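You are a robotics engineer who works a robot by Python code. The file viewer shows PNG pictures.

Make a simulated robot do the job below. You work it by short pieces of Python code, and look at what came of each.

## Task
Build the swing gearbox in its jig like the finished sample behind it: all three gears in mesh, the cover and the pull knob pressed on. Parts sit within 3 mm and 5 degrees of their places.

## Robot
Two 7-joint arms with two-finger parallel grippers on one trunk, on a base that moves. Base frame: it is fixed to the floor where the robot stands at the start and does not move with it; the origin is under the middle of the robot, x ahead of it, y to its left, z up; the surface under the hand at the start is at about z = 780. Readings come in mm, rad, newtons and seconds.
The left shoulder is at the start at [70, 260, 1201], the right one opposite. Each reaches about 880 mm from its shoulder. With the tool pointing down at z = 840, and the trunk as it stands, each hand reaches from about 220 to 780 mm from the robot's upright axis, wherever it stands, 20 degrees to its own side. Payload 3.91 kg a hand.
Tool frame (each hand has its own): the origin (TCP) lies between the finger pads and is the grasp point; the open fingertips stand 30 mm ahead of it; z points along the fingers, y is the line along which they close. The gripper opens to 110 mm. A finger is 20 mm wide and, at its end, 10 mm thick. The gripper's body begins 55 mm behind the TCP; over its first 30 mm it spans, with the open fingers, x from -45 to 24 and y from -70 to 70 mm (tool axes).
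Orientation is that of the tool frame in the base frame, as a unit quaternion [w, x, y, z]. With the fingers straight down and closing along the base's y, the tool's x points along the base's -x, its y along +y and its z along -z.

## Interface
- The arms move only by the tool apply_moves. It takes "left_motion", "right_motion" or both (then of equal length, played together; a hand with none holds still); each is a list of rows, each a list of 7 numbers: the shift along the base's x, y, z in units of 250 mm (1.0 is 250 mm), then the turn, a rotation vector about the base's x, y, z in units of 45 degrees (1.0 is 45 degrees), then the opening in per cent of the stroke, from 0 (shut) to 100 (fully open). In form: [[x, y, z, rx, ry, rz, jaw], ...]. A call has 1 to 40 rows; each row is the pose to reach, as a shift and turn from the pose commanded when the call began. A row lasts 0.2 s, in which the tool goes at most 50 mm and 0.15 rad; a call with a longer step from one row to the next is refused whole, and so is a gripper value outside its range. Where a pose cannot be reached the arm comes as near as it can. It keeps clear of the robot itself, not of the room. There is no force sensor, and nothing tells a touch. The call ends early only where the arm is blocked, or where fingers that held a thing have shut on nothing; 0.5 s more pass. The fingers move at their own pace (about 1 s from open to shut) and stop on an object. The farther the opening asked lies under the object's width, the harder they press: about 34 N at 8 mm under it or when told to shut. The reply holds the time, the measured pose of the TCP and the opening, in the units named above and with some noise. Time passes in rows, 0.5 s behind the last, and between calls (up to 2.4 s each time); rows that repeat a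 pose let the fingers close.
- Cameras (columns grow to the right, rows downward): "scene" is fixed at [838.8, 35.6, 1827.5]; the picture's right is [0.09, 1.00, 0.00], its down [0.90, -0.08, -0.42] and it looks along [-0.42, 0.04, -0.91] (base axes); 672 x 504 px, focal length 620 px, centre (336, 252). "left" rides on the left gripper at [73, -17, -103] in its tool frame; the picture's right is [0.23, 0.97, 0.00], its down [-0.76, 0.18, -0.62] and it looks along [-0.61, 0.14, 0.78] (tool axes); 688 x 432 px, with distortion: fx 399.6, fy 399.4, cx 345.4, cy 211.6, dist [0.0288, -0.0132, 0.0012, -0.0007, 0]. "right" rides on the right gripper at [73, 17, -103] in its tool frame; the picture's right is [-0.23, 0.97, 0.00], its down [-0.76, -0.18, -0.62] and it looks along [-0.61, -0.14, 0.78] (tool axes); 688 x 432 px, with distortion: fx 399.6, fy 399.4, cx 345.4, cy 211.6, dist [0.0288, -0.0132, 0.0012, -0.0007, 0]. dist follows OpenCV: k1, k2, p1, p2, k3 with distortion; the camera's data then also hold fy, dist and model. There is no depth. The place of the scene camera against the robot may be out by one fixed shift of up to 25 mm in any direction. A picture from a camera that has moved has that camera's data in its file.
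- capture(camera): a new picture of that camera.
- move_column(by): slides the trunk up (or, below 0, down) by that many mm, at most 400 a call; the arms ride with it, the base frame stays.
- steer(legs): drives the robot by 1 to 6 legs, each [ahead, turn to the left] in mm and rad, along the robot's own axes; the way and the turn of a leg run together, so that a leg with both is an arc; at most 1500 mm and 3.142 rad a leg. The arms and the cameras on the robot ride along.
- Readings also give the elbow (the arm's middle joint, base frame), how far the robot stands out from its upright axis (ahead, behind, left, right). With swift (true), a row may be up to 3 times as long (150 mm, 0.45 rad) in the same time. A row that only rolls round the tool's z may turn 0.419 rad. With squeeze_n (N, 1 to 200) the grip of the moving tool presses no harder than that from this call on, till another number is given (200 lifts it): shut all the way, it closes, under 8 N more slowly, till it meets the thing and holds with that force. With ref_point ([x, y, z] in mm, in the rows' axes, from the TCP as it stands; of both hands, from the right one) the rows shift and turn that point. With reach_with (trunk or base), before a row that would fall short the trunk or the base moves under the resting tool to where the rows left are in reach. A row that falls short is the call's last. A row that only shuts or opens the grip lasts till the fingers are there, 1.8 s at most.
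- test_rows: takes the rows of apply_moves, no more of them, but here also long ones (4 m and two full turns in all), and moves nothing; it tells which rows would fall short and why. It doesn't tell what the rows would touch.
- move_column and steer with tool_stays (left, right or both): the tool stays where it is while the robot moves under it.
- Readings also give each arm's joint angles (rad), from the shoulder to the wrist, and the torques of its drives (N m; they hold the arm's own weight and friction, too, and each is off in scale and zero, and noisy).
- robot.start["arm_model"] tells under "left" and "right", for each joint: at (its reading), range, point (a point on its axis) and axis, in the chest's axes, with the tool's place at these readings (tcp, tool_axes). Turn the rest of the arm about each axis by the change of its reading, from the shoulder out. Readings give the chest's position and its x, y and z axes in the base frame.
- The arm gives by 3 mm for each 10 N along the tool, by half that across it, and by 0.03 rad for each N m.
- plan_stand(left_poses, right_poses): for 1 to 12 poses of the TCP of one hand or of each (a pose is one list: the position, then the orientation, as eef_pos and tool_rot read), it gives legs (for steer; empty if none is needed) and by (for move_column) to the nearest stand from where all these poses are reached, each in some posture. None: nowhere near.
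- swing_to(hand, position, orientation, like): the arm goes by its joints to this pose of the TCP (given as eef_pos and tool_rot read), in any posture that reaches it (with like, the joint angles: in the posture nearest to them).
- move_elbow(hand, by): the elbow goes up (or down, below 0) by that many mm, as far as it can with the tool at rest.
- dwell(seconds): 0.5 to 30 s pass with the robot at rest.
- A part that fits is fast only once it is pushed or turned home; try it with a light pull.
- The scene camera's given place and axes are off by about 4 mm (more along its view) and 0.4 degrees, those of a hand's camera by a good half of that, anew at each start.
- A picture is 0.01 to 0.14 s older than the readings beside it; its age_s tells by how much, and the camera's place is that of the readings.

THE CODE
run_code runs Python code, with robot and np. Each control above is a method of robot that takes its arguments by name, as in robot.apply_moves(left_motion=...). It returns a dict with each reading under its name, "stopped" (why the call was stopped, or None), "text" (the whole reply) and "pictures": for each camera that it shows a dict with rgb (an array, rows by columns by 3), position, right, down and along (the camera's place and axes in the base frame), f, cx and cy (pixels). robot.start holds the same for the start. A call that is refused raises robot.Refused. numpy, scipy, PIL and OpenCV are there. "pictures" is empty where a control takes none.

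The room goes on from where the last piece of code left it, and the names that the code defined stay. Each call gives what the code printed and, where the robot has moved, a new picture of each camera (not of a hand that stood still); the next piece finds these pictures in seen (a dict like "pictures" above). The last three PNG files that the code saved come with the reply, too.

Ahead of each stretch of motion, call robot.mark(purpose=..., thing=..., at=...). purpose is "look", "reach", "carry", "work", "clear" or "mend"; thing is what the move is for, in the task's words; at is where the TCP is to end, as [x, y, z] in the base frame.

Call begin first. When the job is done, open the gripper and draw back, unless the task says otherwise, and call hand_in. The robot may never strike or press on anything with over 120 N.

Request:
begin()

```text
The code runs in /workdir/runs/start0.
time: 0.0
left_eef_pos: [495.0, 397.1, 1086.5]
left_tool_rot: [0.0, -0.001, 1.0, 0.0]
left_width: 110.2
left_joint angles: [-0.642, 2.461, 0.52, 1.862, -1.035, 0.545, 2.529]
left_joint torques: [10.27, 9.92, 6.06, -5.92, -0.21, -0.16, 0.1]
left_elbow: [273.0, 485.2, 1428.4]
right_eef_pos: [456.5, -2.6, 1135.2]
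right_tool_rot: [0.0, 0.0, 1.0, 0.0]
right_width: 109.8
right_joint angles: [2.231, 0.017, -1.808, 1.698, -1.255, 0.627, -3.011]
right_joint torques: [19.66, 2.22, 6.49, -5.19, 0.05, 0.28, 0.07]
right_elbow: [372.9, -234.4, 1426.1]
trunk travel left (down, up): [-711.0, 229.0]
robot x, y, heading: [1.1, -2.6, -0.0]
stands out: [547.0, 284.0, 569.0, 323.0]
chest position: [-0.4, 0.8, 1201.8]
chest axes: [[1.0, 0.0, -0.0002], [0.0, 1.0, -0.0002], [0.0002, 0.0002, 1.0]]
at 0 s; pictures: scene, right, left
```

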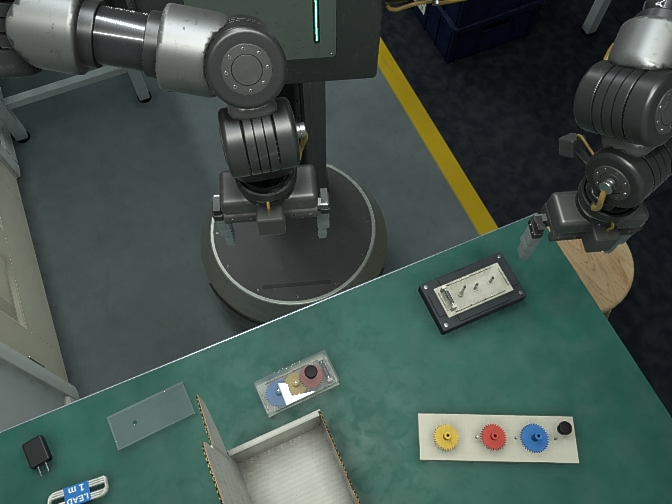

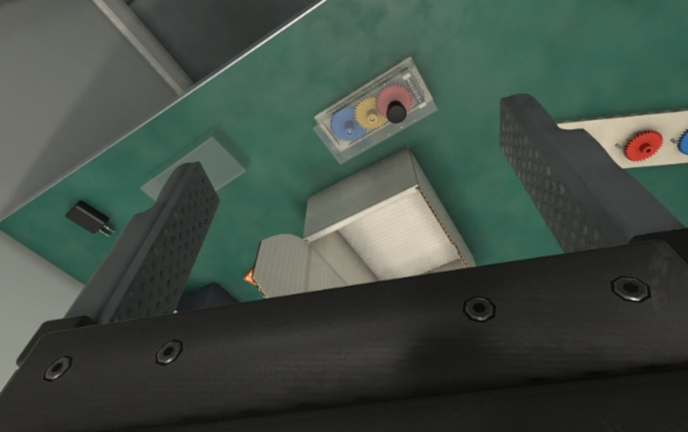

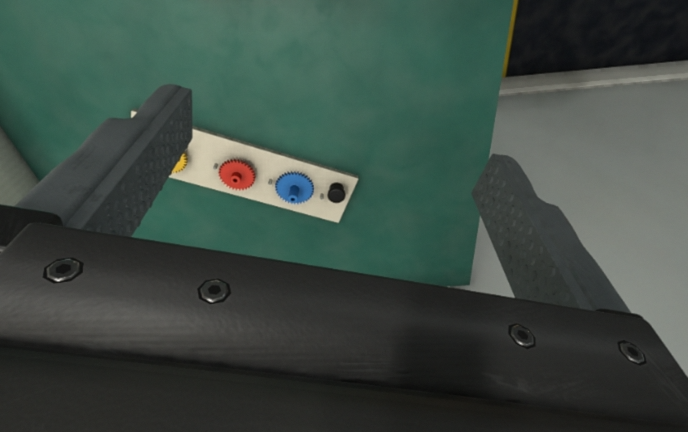

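```python
from PIL import Image
import cv2
print(robot.start.keys())
P=robot.start['pictures']
for k,v in P.items():
    print(k,{a:(b if a!='rgb' else b.shape) for a,b in v.items()})
def crop(p,box,s,name):
    im=Image.fromarray(p['rgb'] if isinstance(p,dict) else p).crop(box)
    im=im.resize((int(im.width*s),int(im.height*s)),Image.BICUBIC); im.save(name)
crop(P['scene'],(405,240,545,345),7,'a.png')
crop(P['scene'],(240,335,360,425),8,'b.png')
crop(P['right'],(300,45,450,175),7,'c.png')
print(robot.start['arm_model'])
```

```text
dict_keys(['stopped', 'text', 'time', 'left_eef_pos', 'left_tool_rot', 'left_width', 'left_joint angles', 'left_joint torques', 'left_elbow', 'right_eef_pos', 'right_tool_rot', 'right_width', 'right_joint angles', 'right_joint torques', 'right_elbow', 'trunk travel left (down, up)', 'robot x, y, heading', 'stands out', 'chest position', 'chest axes', 'pictures', 'arm_model'])
scene {'position': array([ 838.8,   35.6, 1827.5]), 'right': array([0.0928, 0.9957, 0.    ]), 'down': array([ 0.9023, -0.0841, -0.4227]), 'along': array([-0.4209,  0.0392, -0.9063]), 'f': 619.8, 'cx': 336.0, 'cy': 252.0, 'age_s': 0.072, 'rgb': (504, 672, 3)}
right {'position': array([ 383.2,   12.7, 1237.9]), 'right': array([ 2.278e-01,  9.737e-01, -5.000e-04]), 'down': array([ 0.7613, -0.1778,  0.6235]), 'along': array([ 0.6069, -0.1424, -0.7819]), 'f': 399.6, 'cx': 345.4, 'cy': 211.6, 'fy': 399.4, 'dist': array([ 0.0288, -0.0132,  0.0012, -0.0007,  0.    ]), 'model': 'radial', 'age_s': 0.04, 'rgb': (432, 688, 3)}
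left {'position': array([ 421.7,  379.6, 1189.8]), 'right': array([-2.285e-01,  9.735e-01, -4.000e-04]), 'down': array([0.761 , 0.1789, 0.6236]), 'along': array([ 0.6071,  0.1422, -0.7817]), 'f': 399.6, 'cx': 345.4, 'cy': 211.6, 'fy': 399.4, 'dist': array([ 0.0288, -0.0132,  0.0012, -0.0007,  0.    ]), 'model': 'radial', 'age_s': 0.045, 'rgb': (432, 688, 3)}
{'left': {'at': [-0.64298, 2.46161, 0.52098, 1.86174, -1.03463, 0.54524, 2.52985], 'range': [[-1.15192, 2.96706], [-0.40143, 2.56563], [-2.56563, 2.56563], [0.03491, 2.51327], [-1.46608, 1.46608], [-2.00713, 2.00713], [-3.00197, 3.00197]], 'point': [[69.8, 187.6, 0.1], [69.8, 259.9, 0.1], [122.7, 331.3, 70.8], [273.5, 485.8, 227.3], [460.2, 373.2, 142.1], [493.1, 396.3, 75.8], [493.2, 396.3, 20.8]], 'axis': [[0.0, -1.0, -0.0002], [0.8004, 0.0001, -0.5995], [-0.4661, -0.6287, -0.6225], [0.0714, 0.6745, -0.7348], [-0.6995, -0.4913, -0.519], [-0.5748, 0.8183, 0.0001], [-0.0002, -0.0003, 1.0]], 'slides': [False, False, False, False, False, False, False], 'tcp': [493.2, 396.4, -114.2], 'tool_axes': [[-1.0, -0.0005, -0.0002], [-0.0005, 1.0, 0.0003], [0.0002, 0.0003, -1.0]]}, 'right': {'at': [2.23105, 0.01693, -1.80816, 1.69786, -1.25437, 0.62588, -3.00999], 'range': [[-1.15192, 2.96706], [-0.40143, 2.56563], [-2.56563, 2.56563], [0.03491, 2.51327], [-1.46608, 1.46608], [-2.00713, 2.00713], [-3.00197, 3.00197]], 'point': [[69.8, -188.0, 0.1], [69.8, -260.4, 0.0], [159.4, -262.3, 69.7], [373.5, -236.7, 226.7], [411.4, -9.1, 186.4], [456.4, -3.2, 123.6], [456.4, -3.1, 68.6]], 'axis': [[0.0, -1.0, -0.0002], [0.6134, 0.0001, -0.7897], [0.7896, -0.017, 0.6133], [-0.5931, 0.235, 0.7701], [0.8032, 0.1063, 0.5862], [-0.1314, 0.9913, 0.0004], [0.0004, 0.0004, -1.0]], 'slides': [False, False, False, False, False, False, False], 'tcp':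 [456.5, -3.1, -66.4], 'tool_axes': [[-1.0, -0.0002, -0.0004], [-0.0002, 1.0, 0.0004], [0.0004, 0.0004, -1.0]]}}
at 0 s; pictures: a.png, b.png, c.png
```

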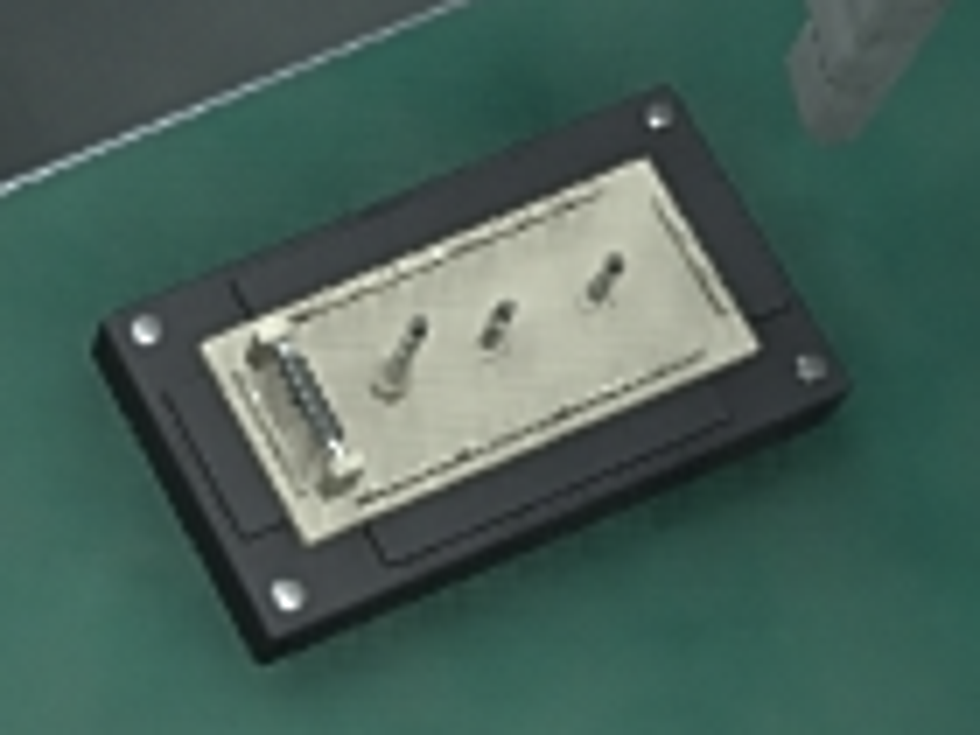

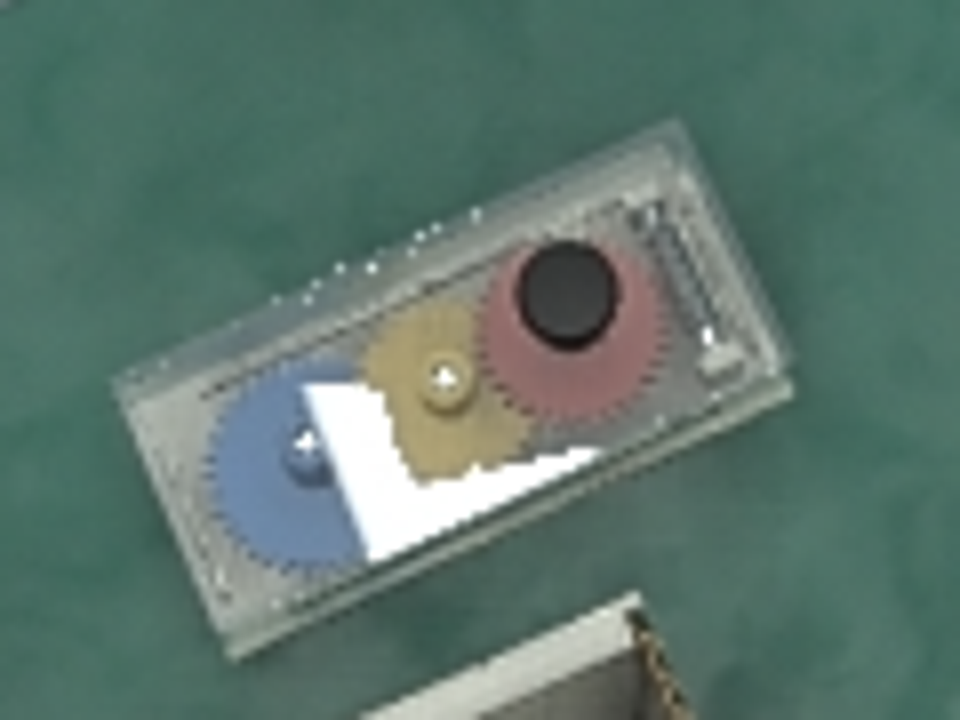

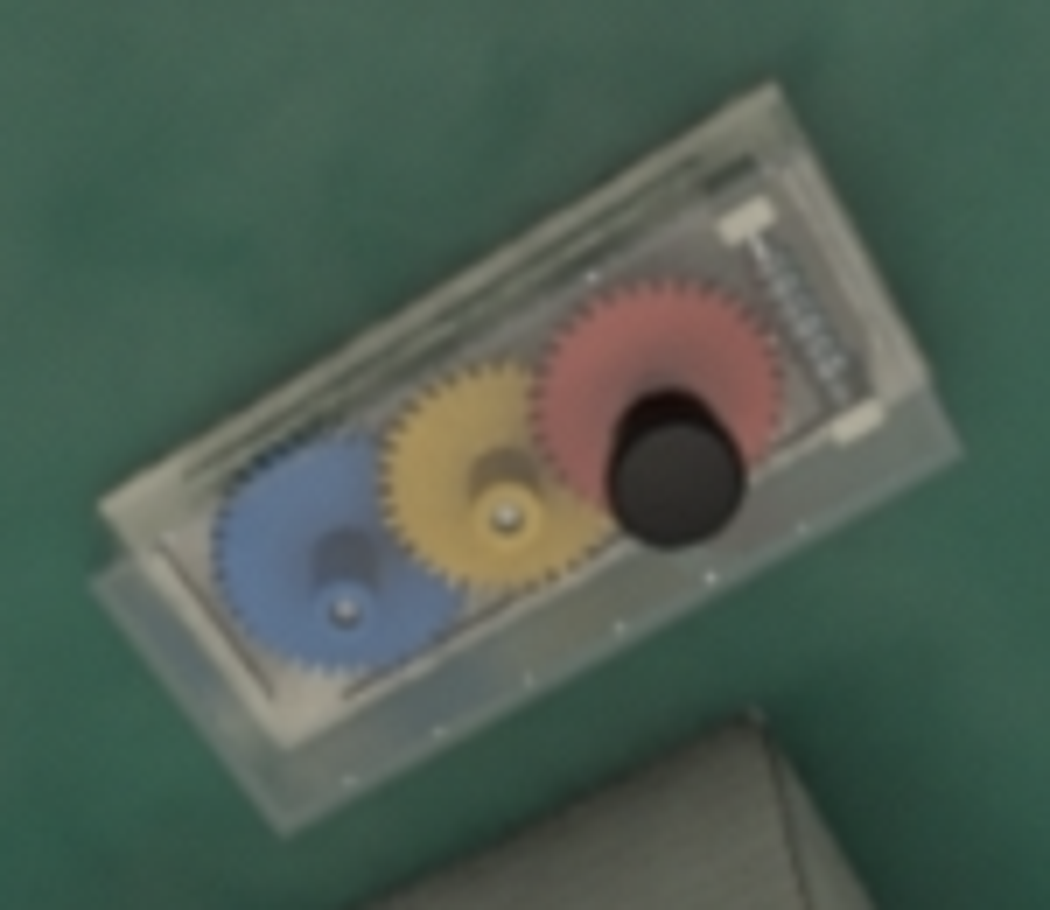

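```python
def cap(cam,n=6):
    ps=[robot.capture(camera=cam)['pictures'][cam] for _ in range(n)]
    p=dict(ps[-1]); p['rgb']=np.clip(np.mean([q['rgb'].astype(float) for q in ps],0)+.5,0,255).astype(np.uint8)
    for k in ('position','right','down','along'):
        p[k]=np.mean([q[k] for q in ps],0)
    return p
S0=cap('scene');L0=cap('left');R0=cap('right')
crop(S0,(410,400,590,475),7,'a.png')
crop(L0,(160,130,370,235),6,'b.png')
crop(S0,(95,370,215,460),8,'c.png')
print(robot.capture(camera='scene')['text'])
```

```text
taken
at 0 s; pictures: a.png, b.png, c.png
```

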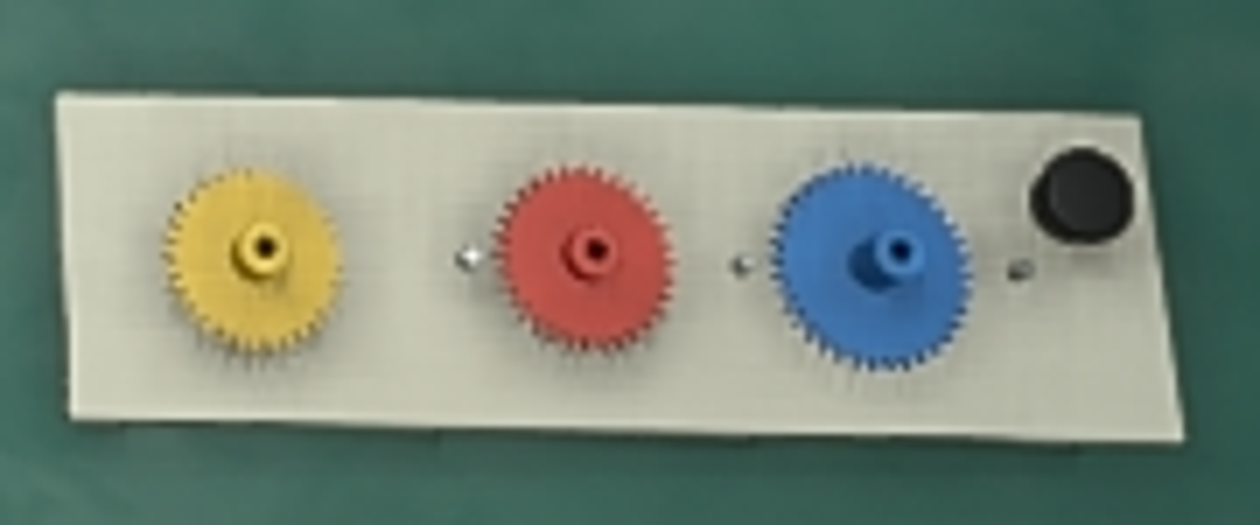

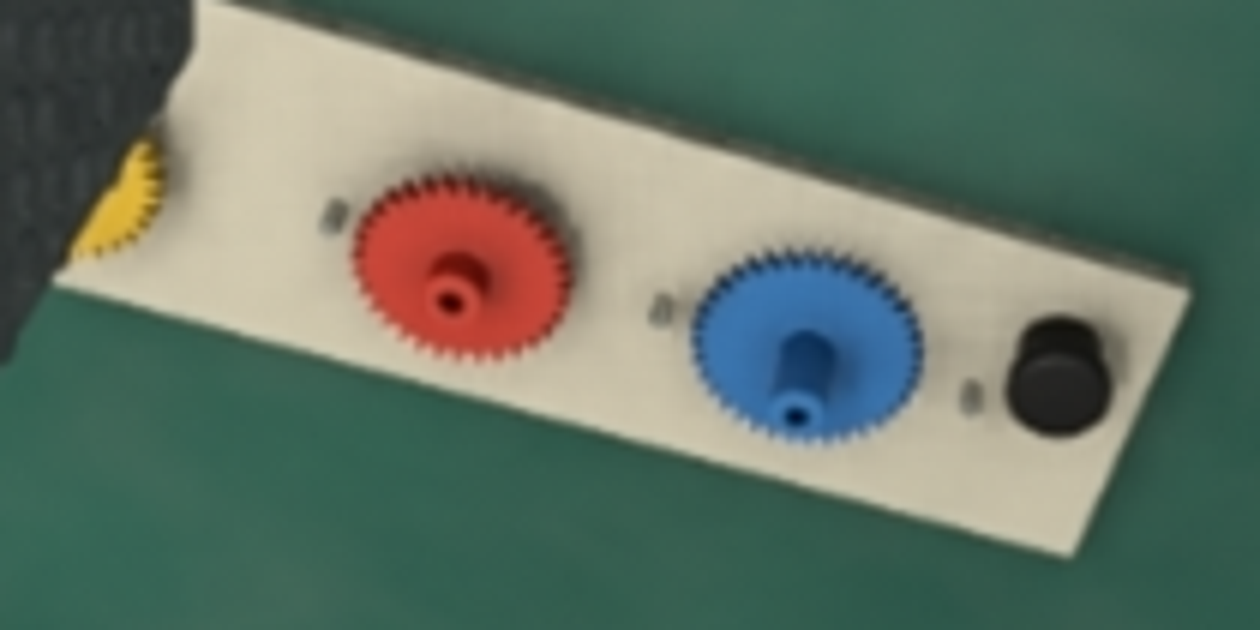

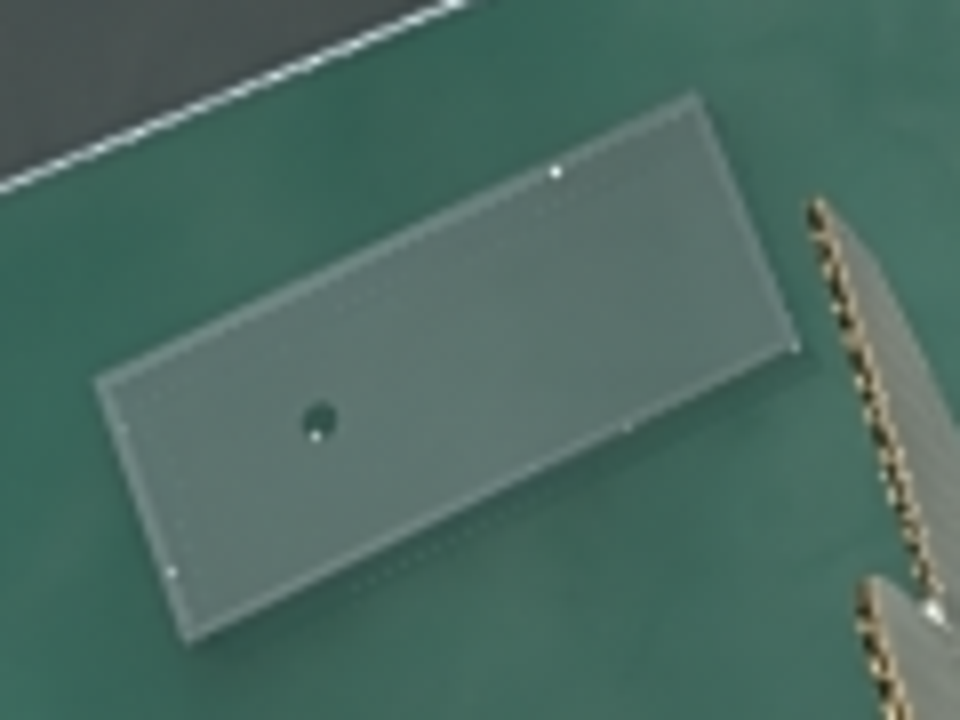

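```python
np.set_printoptions(precision=2,suppress=True,linewidth=150)
def KD(p):
    K=np.array([[p['f'],0,p['cx']],[0,p.get('fy',p['f']),p['cy']],[0,0,1.]])
    return K,np.array(p.get('dist',np.zeros(5)),float)
def RM(p):
    M=np.array([p['right'],p['down'],p['along']]).T
    U,_,Vt=np.linalg.svd(M); return U@Vt
def ray(p,uv):
    K,D=KD(p)
    xy=cv2.undistortPoints(np.array(uv,float).reshape(1,1,2),K,D).ravel()
    d=RM(p)@np.array([xy[0],xy[1],1]); return np.array(p['position'],float),d/np.linalg.norm(d)
def onz(p,uv,z):
    o,d=ray(p,uv); return o+d*(z-o[2])/d[2]
def proj(p,X):
    K,D=KD(p); X=np.array(X,float).reshape(-1,3)
    Xc=(X-p['position'])@RM(p)
    uv,_=cv2.projectPoints(Xc,np.zeros(3),np.zeros(3),K,D); return uv.reshape(-1,2).squeeze()
def tri(obs):
    A=np.zeros((3,3));b=np.zeros(3)
    rs=[ray(p,uv) for p,uv in obs]
    for o,d in rs:
        M=np.eye(3)-np.outer(d,d);A+=M;b+=M@o
    X=np.linalg.solve(A,b)
    return X,[round(float(np.linalg.norm(np.cross(X-o,d))),2) for o,d in rs]
def px(box,s,x,y): return (box[0]+x/s-.5,box[1]+y/s-.5)
bs=(410,400);bl=(160,130)
for n,a,b in [('red hole',(596,249),(451,301)),('blue hole',(899,249),(796,415)),('knob',(1088,192),(1058,395)),('tray c1',(1140,117),(1190,290)),('tray c2',(1184,440),(1073,557))]:
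    print(n,tri([(S0,px(bs,7,*a)),(L0,px(bl,6,*b))]))
bs=(240,335);br=(300,45)
for n,a,b in [('s knob',(568,290),(677,482)),('s yel',(445,378),(506,516)),('s blue',(306,443),(345,610)),('cover c',(112,382),(88,582)),('cover c',(795,360),(963,450)),('base c',(232,660),(287,750))]:
    print(n,tri([(S0,px(bs,8,*a)),(R0,px(br,7,*b))]))
print('yellow',onz(S0,px((410,400),7,265,246),810))
for n,a in [('long top',(420,322)),('long bot',(388,392)),('mid top',(506,308)),('mid bot',(490,348)),('b top',(615,262)),('b bot',(597,298)),('c1',(200,345)),('c2',(648,158)),('c3',(760,348)),('c4',(308,545))]:
    print(n,onz(S0,px((405,240),7,*a),800))
for a in [(95,380),(695,92),(800,345),(188,642),(319,420)]:
    print('cover',onz(S0,px((95,370),8,*a),795))
crop(R0,(125,120,265,220),7,'a.png')
crop(R0,(560,100,688,190),7,'b.png')
crop(S0,(425,250,525,325),11,'c.png')
```

```text
red hole (array([709.55, 309.07, 794.1 ]), [3.95, 3.95])
blue hole (array([716.68, 378.2 , 800.32]), [5.17, 5.17])
knob (array([706.64, 429.18, 790.49]), [5.88, 5.88])
tray c1 (array([687.96, 453.  , 771.12]), [5.68, 5.68])
tray c2 (array([761.46, 443.9 , 774.55]), [6.32, 6.32])
s knob (array([582.44,  20.6 , 823.2 ]), [3.18, 3.18])
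s yel (array([592.89,  -7.24, 800.11]), [2.66, 2.66])
s blue (array([603.8, -37.2, 799.8]), [2.27, 2.27])
cover c (array([587.81, -77.59, 801.45]), [1.26, 1.26])
cover c (array([596.48,  66.77, 805.26]), [3.91, 3.91])
base c (array([641.98, -56.88, 775.4 ]), [2.13, 2.13])
yellow [702.27 226.42 810.  ]
long top [448.55 302.23 800.  ]
long bot [466.63 290.73 800.  ]
mid top [446.79 324.78 800.  ]
mid bot [457.23 318.67 800.  ]
b top [436.83 355.01 800.  ]
b bot [446.23 348.45 800.  ]
c1 [449.58 245.39 800.  ]
c2 [408.83 369.35 800.  ]
c3 [463.6 387.  800. ]
c4 [505.   263.69 800.  ]
cover [ 620.86 -321.2   795.  ]
cover [ 572.71 -199.81  795.  ]
cover [ 627.15 -177.75  795.  ]
cover [ 674.54 -299.43  795.  ]
cover [ 633.17 -275.26  795.  ]
at 0 s; pictures: a.png, b.png, c.png
```

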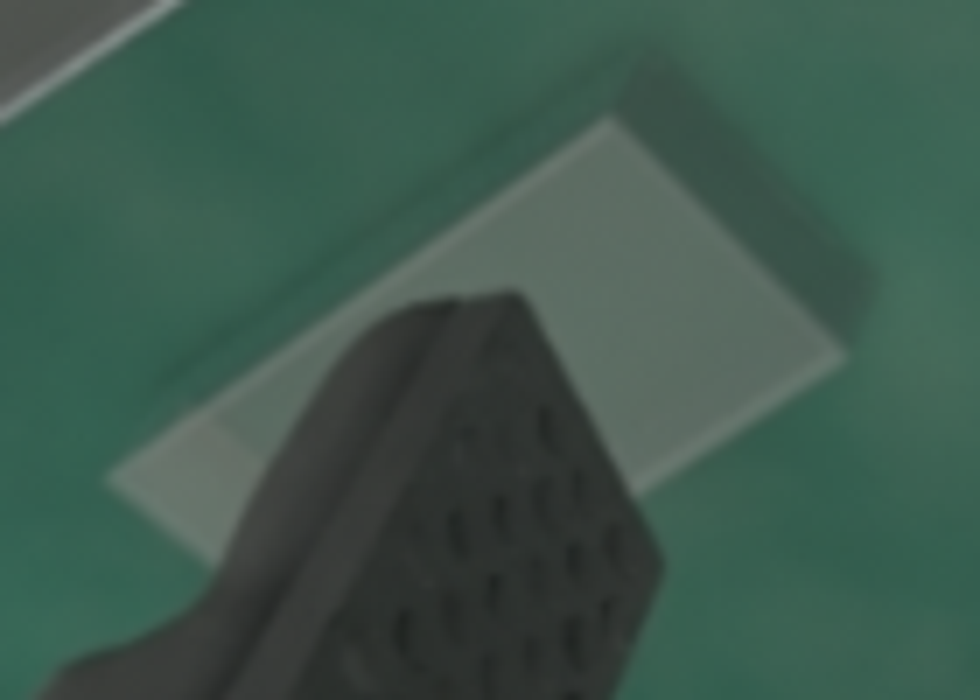

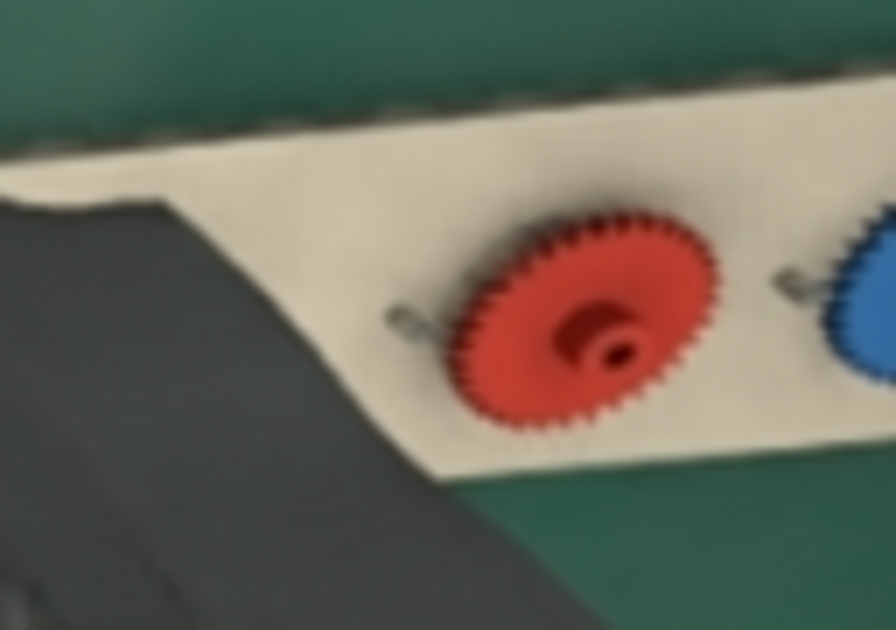

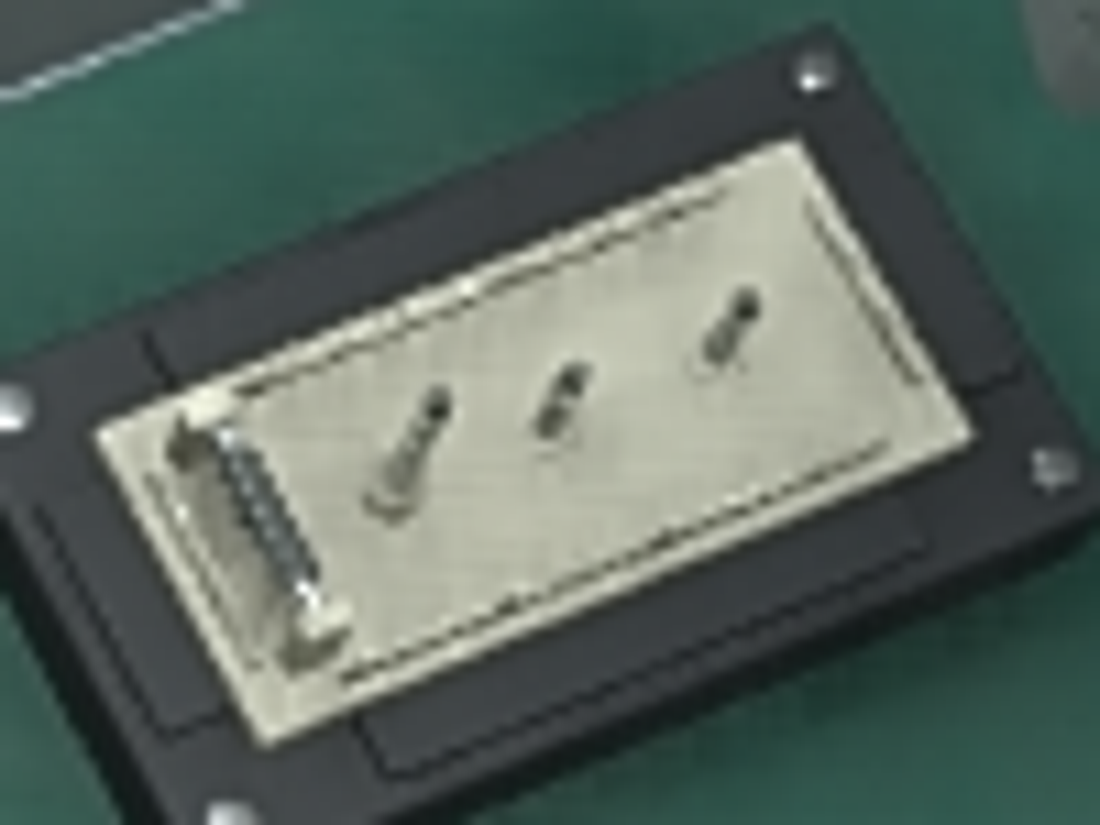

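```python
from scipy.spatial.transform import Rotation as Rot
Rdown=Rot.from_quat([0,1,0,0])
def Ryaw(deg): return Rot.from_euler('z',deg,degrees=True)*Rdown
def wxyz(R): q=R.as_quat(); return [float(q[3]),float(q[0]),float(q[1]),float(q[2])]
def fromq(q): return Rot.from_quat([q[1],q[2],q[3],q[0]])
r=robot.capture(camera='left'); print(r.keys())
pp=np.array([robot.capture(camera='left')['pictures']['left']['position'] for _ in range(8)]);print(pp)
Lp=[[717,378,820]+wxyz(Ryaw(18)),[707,429,815]+wxyz(Ryaw(18)),[707,429,900]+wxyz(Ryaw(18)),[705,226,820]+wxyz(Ryaw(18)),[456,316,840]+wxyz(Ryaw(18)),[456,316,940]+wxyz(Ryaw(18))]
Rp=[[624,-250,820]+wxyz(Ryaw(111)),[456,316,840]+wxyz(Ryaw(108)),[456,316,920]+wxyz(Ryaw(108))]
print(robot.plan_stand(left_poses=Lp))
print(robot.plan_stand(right_poses=Rp))
print(robot.plan_stand(left_poses=Lp,right_poses=Rp))
print(onz(S0,(0,431),775),onz(S0,(535,214),775),onz(S0,(671,418),775))
print(tri([(S0,(318,410)),(R0,(416,186))]),tri([(S0,(228,451)),(R0,(305,238))]),tri([(S0,(198,396)),(R0,(264,238))]))
```

```text
dict_keys(['stopped', 'text', 'taken', 'pictures'])
[[ 421.7  379.6 1189.8]
 [ 421.7  379.6 1189.8]
 [ 421.7  379.6 1189.8]
 [ 421.7  379.6 1189.8]
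 [ 421.7  379.6 1189.8]
 [ 421.7  379.6 1189.8]
 [ 421.7  379.6 1189.8]
 [ 421.7  379.6 1189.8]]
{'stopped': None, 'text': 'legs: [[0.0, 0.785], [212.1, 0.0], [0.0, -0.785]]\nby: -300.0', 'legs': [[0.0, 0.785], [212.1, 0.0], [0.0, -0.785]], 'by': -300.0, 'pictures': {}}
{'stopped': None, 'text': 'legs: [[0.0, 0.785], [106.1, 0.0], [0.0, -0.524]]\nby: 0.0', 'legs': [[0.0, 0.785], [106.1, 0.0], [0.0, -0.524]], 'by': 0.0, 'pictures': {}}
{'stopped': None, 'text': 'legs: None\nby: None', 'legs': None, 'by': None, 'pictures': {}}
[ 623.26 -501.58  775.  ] [305.08 470.85 775.  ] [705.56 608.42 775.  ]
(array([654.87,  28.15, 865.03]), [3.13, 3.13]) (array([ 702.58, -113.91,  864.95]), [0.52, 0.52]) (array([ 634.14, -138.36,  933.33]), [5.94, 5.94])
at 0 s; pictures: scene
```

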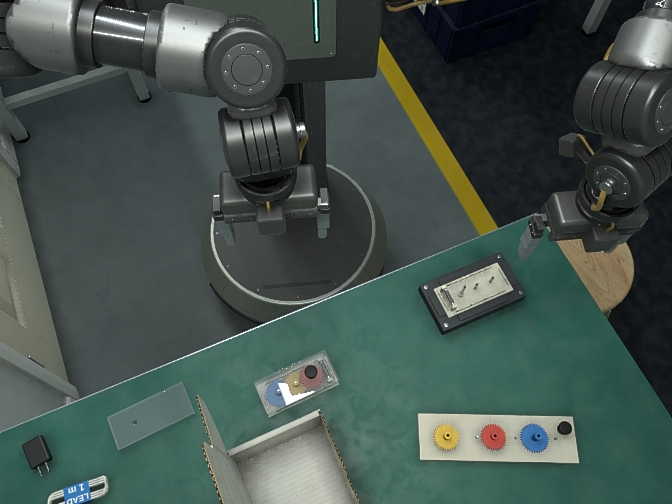

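```python
from scipy.optimize import least_squares
AM=robot.start['arm_model']
def fk(side,q,full=False):
    m=AM[side];R=np.eye(3);t=np.zeros(3);pts=[];axs=[]
    for i in range(7):
        a=np.array(m['axis'][i]);a=a/np.linalg.norm(a);p=np.array(m['point'][i])
        pts.append(R@p+t);axs.append(R@a)
        Ri=cv2.Rodrigues(a*(q[i]-m['at'][i]))[0]
        t=R@(p-Ri@p)+t;R=R@Ri
    pos=R@np.array(m['tcp'])+t;Rt=R@np.array(m['tool_axes']).T
    return (pos,Rt,np.array(pts),np.array(axs)) if full else (pos,Rt)
def jac(side,q):
    pos,Rt,pts,axs=fk(side,q,True)
    return np.vstack([np.cross(axs,pos-pts).T,axs.T]),pos,Rt
def ik(side,pos,R,q0,it=120,marg=0.05):
    rg=np.array(AM[side]['range']);q=np.array(q0,float)
    for _ in range(it):
        J,p,Rt=jac(side,q);e=np.r_[(pos-p)/300,cv2.Rodrigues(R@Rt.T)[0].ravel()];J[:3]/=300
        if np.linalg.norm(e)<1e-3:break
        free=np.ones(7,bool)
        for k in range(3):
            Jf=J*free;dq=Jf.T@np.linalg.solve(Jf@Jf.T+1e-3*np.eye(6),e)
            bad=((q<=rg[:,0]+marg+1e-6)&(dq<0))|((q>=rg[:,1]-marg-1e-6)&(dq>0))
            if not bad.any():break
            free&=~bad
        dq*=min(1,0.25/max(1e-9,abs(dq).max()));q=np.clip(q+dq,rg[:,0]+marg,rg[:,1]-marg)
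    return q,np.linalg.norm(e)*300
def tochest(pos,R,stand):
    x,y,h,dz=stand;Rz=Rot.from_euler('z',h,degrees=True).as_matrix()
    return Rz.T@(np.array(pos)-[x,y,1201.8+dz]),Rz.T@R.as_matrix()
Lt={'blue':([717,378,820],0),'blueup':([717,378,900],0),'knob':([707,429,810],0),'yel':([705,226,820],0),'jig':([456,316,840],18),'jigup':([456,316,930],18)}
Rt_={'cov':([624,-250,815],111),'covup':([600,-250,950],111),'jig':([456,316,840],108),'jigup':([456,316,920],108)}
for stand in [(0,0,0,0),(0,0,0,-100),(0,0,0,-200),(0,0,18,-100),(100,30,18,0),(100,30,18,-100),(70,0,0,-100),(100,0,0,0),(100,0,0,-100)]:
    print(stand)
    for side,T in (('left',Lt),('right',Rt_)):
        q=AM[side]['at']
        for n,(p,yw) in T.items():
            q,e=ik(side,*tochest(p,Ryaw(yw),stand),q);print('  ',side,n,q,round(e,1))
```

```text
(0, 0, 0, 0)
   left blue [-1.1   2.52  0.42  1.53 -0.5   0.3   2.51] 162.6
   left blueup [-1.1   2.52  0.55  1.44 -0.67  0.38  2.44] 122.5
   left knob [-1.1   2.52  0.28  1.49 -0.38  0.33  2.49] 154.2
   left yel [-1.1   2.52  0.69  1.76 -0.69  0.13  2.66] 205.6
   left jig [-1.1   2.52  0.37  2.01 -0.52  0.03  2.95] 51.1
   left jigup [-1.1   2.38  0.79  2.   -1.    0.16  2.95] 36.7
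   right cov [ 1.66 -0.35 -2.52  2.46 -1.42 -1.31 -2.95] 418.5
   right covup [ 1.81 -0.35 -2.52  2.46 -1.42 -1.16 -2.95] 380.1
   right jig [ 1.51 -0.35 -1.53  2.26 -1.42 -0.43 -2.95] 480.8
   right jigup [ 2.01 -0.35 -1.7   2.27 -1.17 -0.38 -2.95] 429.6
(0, 0, 0, -100)
   left blue [-1.1   2.52  0.6   1.41 -0.72  0.4   2.41] 114.7
   left blueup [-1.1   2.52  0.8   1.3  -0.99  0.43  2.29] 94.1
   left knob [-1.1   2.52  0.49  1.35 -0.66  0.45  2.37] 102.4
   left yel [-1.1   2.52  0.79  1.65 -0.76  0.26  2.62] 158.2
   left jig [-1.1   2.36  0.83  2.   -1.05  0.18  2.95] 36.2
   left jigup [-1.1   2.31  1.2   1.99 -1.42  0.32  2.95] 30.5
   right cov [ 1.84 -0.35 -2.52  2.46 -1.42 -1.13 -2.95] 441.8
   right covup [ 1.93 -0.35 -2.52  2.46 -1.42 -1.16 -2.95] 397.4
   right jig [ 2.01 -0.35 -1.75  2.29 -1.17 -0.45 -2.95] 427.8
   right jigup [ 2.48 -0.35 -1.69  2.25 -0.91 -0.25 -2.95] 417.2
(0, 0, 0, -200)
   left blue [-1.1   2.52  0.85  1.27 -1.06  0.43  2.25] 91.7
   left blueup [-1.1   2.52  1.1   1.16 -1.35  0.38  2.1 ] 91.9
   left knob [-1.1   2.52  0.75  1.19 -1.02  0.5   2.17] 77.1
   left yel [-1.1   2.52  1.02  1.56 -1.03  0.32  2.55] 133.8
   left jig [-1.06  2.32  1.18  1.98 -1.42  0.35  2.95] 30.2
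   left jigup [-0.77  2.41  1.05  1.95 -1.42  0.57  2.95] 18.9
   right cov [ 1.95 -0.35 -2.52  2.46 -1.42 -1.05 -2.95] 432.1
   right covup [ 2.03 -0.35 -2.52  2.46 -1.42 -1.27 -2.95] 437.8
   right jig [ 2.09 -0.35 -1.51  2.46 -1.42 -0.39 -2.95] 404.7
   right jigup [ 2.2  -0.35 -1.39  2.46 -1.42 -0.29 -2.95] 405.3
(0, 0, 18, -100)
   left blue [-1.1   2.52  0.81  1.55 -0.62  0.33  2.25] 261.7
   left blueup [-1.1   2.52  0.98  1.49 -0.8   0.38  2.23] 241.4
   left knob [-1.1   2.52  0.87  1.59 -0.78  0.23  2.28] 243.7
   left yel [-1.1   2.52  0.84  1.73 -0.52  0.27  2.39] 307.2
   left jig [-1.1   2.52  0.95  2.03 -0.92  0.16  2.94] 101.9
   left jigup [-1.1   2.52  1.21  1.99 -1.18  0.28  2.95] 80.1
   right cov [ 1.66 -0.19 -2.52  2.46 -1.42 -1.15 -2.95] 395.5
   right covup [ 1.57 -0.02 -2.52  2.46 -1.42 -0.77 -2.95] 428.8
   right jig [ 1.96 -0.35 -1.69  2.34 -1.42 -0.27 -2.95] 368.5
   right jigup [ 2.12 -0.35 -1.82  2.28 -1.42 -0.35 -2.95] 327.1
(100, 30, 18, 0)
   left blue [-1.1   2.52  0.6   1.76 -0.45  0.19  2.35] 241.2
   left blueup [-1.1   2.52  0.88  1.87 -0.77  0.06  2.47] 206.4
   left knob [-1.1   2.52  0.7   1.8  -0.67  0.11  2.38] 223.9
   left yel [-1.1   2.52  0.7   1.93 -0.42  0.14  2.47] 298.6
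   left jig [-1.1   2.52  0.64  2.26 -0.64 -0.07  2.95] 122.4
   left jigup [-1.1   2.52  0.88  2.2  -0.87  0.1   2.95] 88.0
   right cov [ 1.56 -0.21 -2.52  2.46 -1.42 -0.57 -2.95] 328.0
   right covup [ 1.26  0.   -2.52  2.46 -1.42 -0.79 -2.95] 400.7
   right jig [ 1.59 -0.35 -1.62  2.3  -1.42 -0.29 -2.95] 331.6
   right jigup [ 1.59 -0.35 -1.61  2.29 -1.42 -0.39 -2.95] 284.1
(100, 30, 18, -100)
   left blue [-1.1   2.52  0.83  1.66 -0.7   0.33  2.32] 198.4
   left blueup [-1.1   2.52  1.04  1.71 -0.93  0.26  2.4 ] 173.6
   left knob [-1.1   2.52  0.8   1.71 -0.74  0.23  2.35] 175.2
   left yel [-1.1   2.52  0.91  1.85 -0.63  0.26  2.49] 258.6
   left jig [-1.1   2.52  0.92  2.19 -0.9   0.13  2.95] 85.8
   left jigup [-1.1   2.52  1.26  2.11 -1.24  0.36  2.95] 73.3
   right cov [ 1.27  0.09 -2.52  2.46 -1.42 -0.9  -2.95] 401.3
   right covup [ 1.42 -0.14 -2.52  2.46 -1.42 -0.56 -2.95] 418.5
   right jig [ 1.71 -0.35 -1.54  2.34 -1.42 -0.25 -2.95] 285.3
   right jigup [ 2.08 -0.35 -1.65  2.46 -1.42 -0.29 -2.95] 269.3
(70, 0, 0, -100)
   left blue [-1.1   2.52  0.6   1.5  -0.78  0.38  2.45] 65.9
   left blueup [-1.1   2.52  0.83  1.37 -1.1   0.43  2.31] 43.6
   left knob [-1.1   2.52  0.47  1.43 -0.71  0.43  2.39] 52.7
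   left yel [-1.1   2.52  0.8   1.76 -0.82  0.23  2.69] 117.4
   left jig [-1.1   2.18  0.86  2.22 -1.09  0.09  2.95] 58.5
   left jigup [-1.04  2.16  1.19  2.19 -1.42  0.35  2.95] 62.5
   right cov [ 1.74 -0.35 -2.52  2.46 -1.42 -1.17 -2.95] 360.3
   right covup [ 1.88 -0.35 -2.52  2.46 -1.42 -1.11 -2.95] 376.8
   right jig [ 1.92 -0.35 -1.58  2.46 -1.42 -0.44 -2.95] 389.9
   right jigup [ 2.04 -0.35 -1.43  2.46 -1.42 -0.3  -2.95] 379.0
(100, 0, 0, 0)
   left blue [-1.1   2.52  0.36  1.66 -0.5   0.24  2.55] 101.0
   left blueup [-1.1   2.52  0.54  1.57 -0.73  0.34  2.49] 55.0
   left knob [-1.1   2.52  0.25  1.61 -0.42  0.28  2.52] 92.3
   left yel [-1.1   2.52  0.58  1.87 -0.59  0.12  2.73] 151.3
   left jig [-1.1   2.52  0.13  2.3  -0.3  -0.29  2.95] 49.2
   left jigup [-0.79  2.52  0.04  2.41 -0.34 -0.12  2.95] 61.0
   right cov [ 1.61 -0.35 -2.52  2.46 -1.42 -1.2  -2.95] 351.7
   right covup [ 1.73 -0.35 -2.52  2.46 -1.42 -1.1  -2.95] 343.1
   right jig [ 1.68 -0.35 -1.71  2.32 -1.23 -0.47 -2.95] 438.4
   right jigup [ 1.87 -0.35 -1.58  2.46 -1.42 -0.43 -2.95] 385.2
(100, 0, 0, -100)
   left blue [-1.1   2.52  0.59  1.54 -0.8   0.36  2.47] 46.0
   left blueup [-1.1   2.52  0.84  1.41 -1.14  0.43  2.33] 22.6
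   left knob [-1.1   2.52  0.46  1.47 -0.72  0.42  2.41] 32.3
   left yel [-1.1   2.52  0.81  1.81 -0.84  0.21  2.73] 101.6
   left jig [-1.1   2.1   0.86  2.31 -1.1   0.04  2.95] 67.0
   left jigup [-0.42  2.52  0.05  2.4  -0.5   0.25  2.95] 72.0
   right cov [ 1.69 -0.35 -2.52  2.46 -1.42 -1.25 -2.95] 365.7
   right covup [ 1.96 -0.35 -2.52  2.46 -1.42 -0.64 -2.95] 368.3
   right jig [ 1.91 -0.35 -1.54  2.46 -1.42 -0.4  -2.95] 381.4
   right jigup [ 2.03 -0.35 -1.38  2.46 -1.42 -0.25 -2.95] 369.1
at 0 s; pictures: none, as the robot has not moved
```

```python
rng=np.random.default_rng(0)
def allik(side,pos,R,n=25):
    rg=np.array(AM[side]['range']);out=[]
    for _ in range(n):
        q,e=ik(side,pos,R,rng.uniform(rg[:,0],rg[:,1]),it=60)
        if e<1:
            m=np.minimum(q-rg[:,0],rg[:,1]-q).min();out.append((m,q,fk(side,q,True)[2][3]))
    out.sort(key=lambda a:-a[0]);return out
import time
t=time.time()
for stand in [(0,0,0,0),(0,0,0,-100),(100,100,18,0),(100,0,0,0)]:
    print(stand)
    for side,T in (('left',Lt),('right',Rt_)):
        for n,(p,yw) in T.items():
            o=allik(side,*tochest(p,Ryaw(yw),stand))
            print('  ',side,n,len(o),[(round(a[0],2),a[1],a[2].round()) for a in o[:1]])
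print(time.time()-t)
```

```text
(0, 0, 0, 0)
   left blue 4 [(np.float64(0.2), array([ 1.18,  0.12,  0.12,  0.23,  0.4 , -1.41, -0.55]), array([ 429.,  308., -113.]))]
   left blueup 1 [(np.float64(0.22), array([ 1.08,  0.16,  0.08,  0.71,  0.04, -1.79, -0.21]), array([ 413.,  322., -149.]))]
   left knob 9 [(np.float64(0.28), array([ 1.12,  0.24,  0.11,  0.31, -0.02, -1.45, -0.24]), array([ 413.,  352., -133.]))]
   left yel 4 [(np.float64(0.42), array([ 1.04,  0.02,  0.02,  0.53, -0.71, -1.58,  0.68]), array([ 413.,  268., -163.]))]
   left jig 3 [(np.float64(0.07), array([ 1.83, -0.34,  2.42,  1.98,  0.78, -0.04, -2.78]), array([427., 154.,  72.]))]
   left jigup 2 [(np.float64(0.06), array([ 2.08, -0.34,  2.43,  2.09,  0.77,  0.12, -2.85]), array([399., 153., 157.]))]
   right cov 11 [(np.float64(0.37), array([ 1.55,  0.33, -2.08,  1.12, -1.09,  0.2 ,  0.47]), array([ 436., -358.,  -22.]))]
   right covup 12 [(np.float64(0.33), array([ 1.88,  0.4 , -2.17,  1.44, -1.13,  0.34,  0.66]), array([ 416., -385.,   94.]))]
   right jig 0 []
   right jigup 0 []
(0, 0, 0, -100)
   left blue 7 [(np.float64(0.19), array([ 1.13,  0.18,  0.21,  0.66, -0.47, -1.82,  0.21]), array([ 418.,  334., -131.]))]
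   left blueup 8 [(np.float64(0.22), array([ 1.43,  0.1 , -0.16,  0.25,  1.  , -1.78, -1.07]), array([447., 293., -23.]))]
   left knob 3 [(np.float64(0.3), array([ 1.2 ,  0.19, -0.02,  0.47,  0.72, -1.71, -0.88]), array([ 427.,  330., -106.]))]
   left yel 9 [(np.float64(0.12), array([ 1.62, -0.04, -2.44,  0.38, -1.21,  0.82,  2.13]), array([448., 224.,  -6.]))]
   left jig 3 [(np.float64(0.07), array([ 2.14, -0.31,  2.49,  2.1 ,  0.7 ,  0.15, -2.86]), array([393., 164., 175.]))]
   left jigup 2 [(np.float64(0.05), array([ 2.34, -0.35,  2.42,  2.12,  0.77,  0.36, -2.86]), array([347., 150., 235.]))]
   right cov 10 [(np.float64(0.28), array([ 1.76,  0.37, -2.09,  1.26, -1.18,  0.3 ,  0.54]), array([ 429., -371.,   52.]))]
   right covup 10 [(np.float64(0.28), array([ 2.12,  0.36, -2.28,  1.46, -1.13,  0.56,  0.67]), array([ 390., -371.,  171.]))]
   right jig 0 []
   right jigup 0 []
(100, 100, 18, 0)
   left blue 8 [(np.float64(0.23), array([ 1.08, -0.17, -0.14,  0.44, -0.9 , -1.51,  0.8 ]), array([ 413.,  191., -147.]))]
   left blueup 10 [(np.float64(0.2), array([ 1.2 , -0.2 ,  0.09,  0.43, -1.21, -1.73,  1.05]), array([ 427.,  187., -107.]))]
   left knob 6 [(np.float64(0.3), array([ 1.02, -0.1 , -0.06,  0.55, -0.87, -1.57,  0.68]), array([ 406.,  218., -171.]))]
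   left yel 0 []
   left jig 2 [(np.float64(0.07), array([ 1.58,  0.21, -1.96,  2.02, -1.21, -0.16, -2.93]), array([446., 309., -10.]))]
   left jigup 1 [(np.float64(0.07), array([ 1.68,  0.25, -1.74,  2.13, -1.4 ,  0.02, -2.84]), array([442., 323.,  36.]))]
   right cov 14 [(np.float64(0.39), array([ 1.66,  0.07,  2.18,  1.9 ,  0.96, -0.1 ,  1.18]), array([ 445., -313.,   16.]))]
   right covup 12 [(np.float64(0.35), array([-0.59,  2.03,  0.25,  2.16, -1.04,  0.11,  0.76]), array([ 191., -597.,  128.]))]
   right jig 2 [(np.float64(0.12), array([ 1.51, -0.28, -1.86,  1.49, -1.29, -0.03,  1.77]), array([ 425., -128.,  -29.]))]
   right jigup 7 [(np.float64(0.09), array([ 1.87, -0.31, -2.  ,  1.65, -1.02,  0.25,  1.97]), array([ 409., -118.,   93.]))]
(100, 0, 0, 0)
   left blue 9 [(np.float64(0.06), array([ 0.67,  0.12,  0.22,  1.27, -0.11, -1.95, -0.14]), array([ 325.,  311., -276.]))]
   left blueup 7 [(np.float64(0.22), array([ 1.82,  0.54, -2.35,  1.26, -1.01,  0.39,  2.32]), array([401., 434.,  63.]))]
   left knob 10 [(np.float64(0.28), array([ 1.47,  0.64, -1.92,  1.  , -1.18,  0.15,  1.97]), array([388., 463., -43.]))]
   left yel 6 [(np.float64(0.41), array([ 1.59,  0.33, -2.12,  1.25, -1.06,  0.18,  2.54]), array([437., 356.,  -9.]))]
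   left jig 0 []
   left jigup 4 [(np.float64(0.05), array([ 1.95,  0.86, -2.15,  2.46, -1.2 , -0.07, -2.89]), array([323., 531.,  82.]))]
   right cov 4 [(np.float64(0.32), array([ 1.67,  0.47, -2.25,  1.67, -0.94,  0.03,  0.82]), array([ 419., -409.,   17.]))]
   right covup 5 [(np.float64(0.35), array([ 1.99,  0.53, -2.22,  1.93, -1.06,  0.19,  0.97]), array([ 387., -431.,  121.]))]
   right jig 0 []
   right jigup 0 []
11.273206949234009
at 0 s; pictures: none, as the robot has not moved
```

```python
def ik2(side,pos,R,q0,it=50):
    rg=np.array(AM[side]['range']).copy();rg[6]=[-50,50];q=np.array(q0,float)
    for k in range(it):
        J,p,Rt=jac(side,q);e=np.r_[(pos-p)/300,cv2.Rodrigues(R@Rt.T)[0].ravel()];J[:3]/=300
        Jp=J.T@np.linalg.inv(J@J.T+1e-3*np.eye(6))
        g=np.exp(np.clip(-(q-rg[:,0])/0.12,-50,10))-np.exp(np.clip(-(rg[:,1]-q)/0.12,-50,10));g=g/abs(g).sum()*0.15*(k<it-4)
        dq=Jp@e+(np.eye(7)-Jp@J)@g
        q=q+dq*min(1,0.3/max(1e-9,abs(dq).max()))
    q[6]=(q[6]+np.pi)%(2*np.pi)-np.pi
    m=np.minimum(q-rg[:,0],rg[:,1]-q).min()
    return q,np.linalg.norm(e)*300,m
seed=[1.7,0.4,-2.1,1.4,-1.1,0.2,1.0]
Lt={'blue':([717,378,820],90),'knob':([707,429,810],90),'yel':([705,226,820],90),'jig':([456,316,840],90)}
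Rt_={'cov':([624,-250,815],111),'jig':([456,316,840],108)}
res=[];t=time.time()
for h in (10,20,30,40,50):
  for d in (0,60,120):
    for a in ([h] if d==0 else [0,h/2,h]):
      for dz in (0,-100,-200):
        stand=(d*np.cos(np.radians(a)),d*np.sin(np.radians(a)),h,dz);ms=[]
        for side,T in (('left',Lt),('right',Rt_)):
            for n,(p,yw) in T.items():
                q,e,m=ik2(side,*tochest(p,Ryaw(yw),stand),seed,35);ms.append(m if e<1.5 else -e/100)
        res.append((min(ms),np.array(stand),np.array(ms)))
res.sort(key=lambda a:-a[0])
for r in res[:14]:print(round(r[0],2),r[1],r[2])
print(time.time()-t)
```

```text
0.03 [ 112.76   41.04   20.   -200.  ] [0.12 0.15 0.06 0.31 0.09 0.03]
0.01 [ 112.76   41.04   20.   -100.  ] [0.2  0.23 0.06 0.33 0.21 0.01]
-0.02 [112.76  41.04  20.     0.  ] [-0.02 -0.01 -0.01  0.42  0.36 -0.01]
-0.03 [ 118.18   20.84   20.   -200.  ] [ 0.14  0.15  0.13  0.29  0.13 -0.03]
-0.05 [ 118.18   20.84   20.   -100.  ] [ 0.24  0.24  0.14  0.31  0.23 -0.05]
-0.07 [118.18  20.84  20.     0.  ] [ 0.04  0.02  0.06  0.42  0.37 -0.07]
-0.1 [ 120.    0.   20. -200.] [ 0.12  0.11  0.18  0.29  0.17 -0.1 ]
-0.11 [ 120.    0.   20. -100.] [ 0.22  0.2   0.19  0.32  0.25 -0.11]
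-0.14 [120.   0.  20.   0.] [ 0.02 -0.04  0.12  0.41  0.37 -0.14]
-0.23 [103.92  60.    30.     0.  ] [-0.23 -0.2  -0.15  0.43  0.34  0.22]
-0.25 [59.09 10.42 20.    0.  ] [-0.23 -0.25 -0.08  0.43  0.39 -0.08]
-0.25 [ 118.18   20.84   10.   -200.  ] [ 0.28  0.27  0.36  0.11  0.26 -0.25]
-0.26 [56.38 20.52 20.    0.  ] [-0.26 -0.26 -0.12  0.43  0.38 -0.04]
-0.27 [ 118.18   20.84   10.   -100.  ] [ 0.34  0.34  0.38  0.14  0.32 -0.27]
4.301562786102295
at 0 s; pictures: none, as the robot has not moved
```

```python
T={'blue':([717,378,820],198),'blueup':([717,378,900],198),'knob':([707,429,810],198),'yel':([705,226,820],198),'jig':([456,316,840],198),'jigb':([443,350,840],198),'jigup':([443,350,920],198),'cov':([624,-250,815],111),'covup':([580,-250,930],111)}
res=[];t=time.time()
for h in (35,40,45,50,55,60):
  for d in (120,150,180):
    for a in [h/2,h]:
      if d*np.cos(np.radians(a-18))>146: continue
      for dz in (60,0,-60):
        stand=(d*np.cos(np.radians(a)),d*np.sin(np.radians(a)),h,dz);ms=[]
        for n,(p,yw) in T.items():
            q,e,m=ik2('right',*tochest(p,Ryaw(yw),stand),seed,35);ms.append(m if e<1.5 else -e/100)
        res.append((min(ms),np.array(stand),np.array(ms)))
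res.sort(key=lambda a:-a[0])
for r in res[:14]:print(round(r[0],2),r[1],r[2])
print(time.time()-t)
crop(S0,(336,0,672,330),3,'a.png')
```

```text
0.33 [77.13 91.93 50.   60.  ] [0.43 0.39 0.38 0.46 0.42 0.43 0.43 0.34 0.33]
0.26 [106.07 106.07  45.    60.  ] [0.43 0.4  0.41 0.45 0.42 0.42 0.44 0.58 0.26]
0.25 [77.13 91.93 50.    0.  ] [0.4  0.35 0.38 0.4  0.42 0.43 0.44 0.53 0.25]
0.23 [ 96.42 114.91  50.    60.  ] [0.45 0.4  0.43 0.46 0.41 0.42 0.41 0.23 0.26]
0.22 [68.83 98.3  55.   60.  ] [0.45 0.39 0.43 0.46 0.41 0.42 0.42 0.25 0.22]
0.2 [84.85 84.85 45.    0.  ] [0.38 0.35 0.24 0.41 0.43 0.43 0.46 0.49 0.2 ]
0.19 [106.44  55.41  55.    60.  ] [0.44 0.39 0.42 0.46 0.42 0.43 0.44 0.2  0.19]
0.19 [106.07 106.07  45.     0.  ] [0.4  0.37 0.38 0.41 0.43 0.43 0.45 0.47 0.19]
0.17 [ 96.42 114.91  50.     0.  ] [0.41 0.36 0.4  0.39 0.35 0.43 0.34 0.46 0.17]
0.16 [ 84.85  84.85  45.   -60.  ] [0.36 0.32 0.32 0.37 0.45 0.45 0.48 0.39 0.16]
0.16 [ 77.13  91.93  50.   -60.  ] [0.36 0.32 0.35 0.34 0.36 0.44 0.41 0.42 0.16]
0.15 [106.07 106.07  45.   -60.  ] [0.38 0.34 0.36 0.36 0.36 0.45 0.41 0.38 0.15]
0.14 [ 86.04 122.87  55.    60.  ] [0.45 0.39 0.45 0.46 0.38 0.41 0.31 0.25 0.14]
0.13 [114.91  96.42  40.     0.  ] [0.39 0.36 0.28 0.42 0.43 0.36 0.37 0.42 0.13]
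3.6919612884521484
at 0 s; pictures: a.png
```

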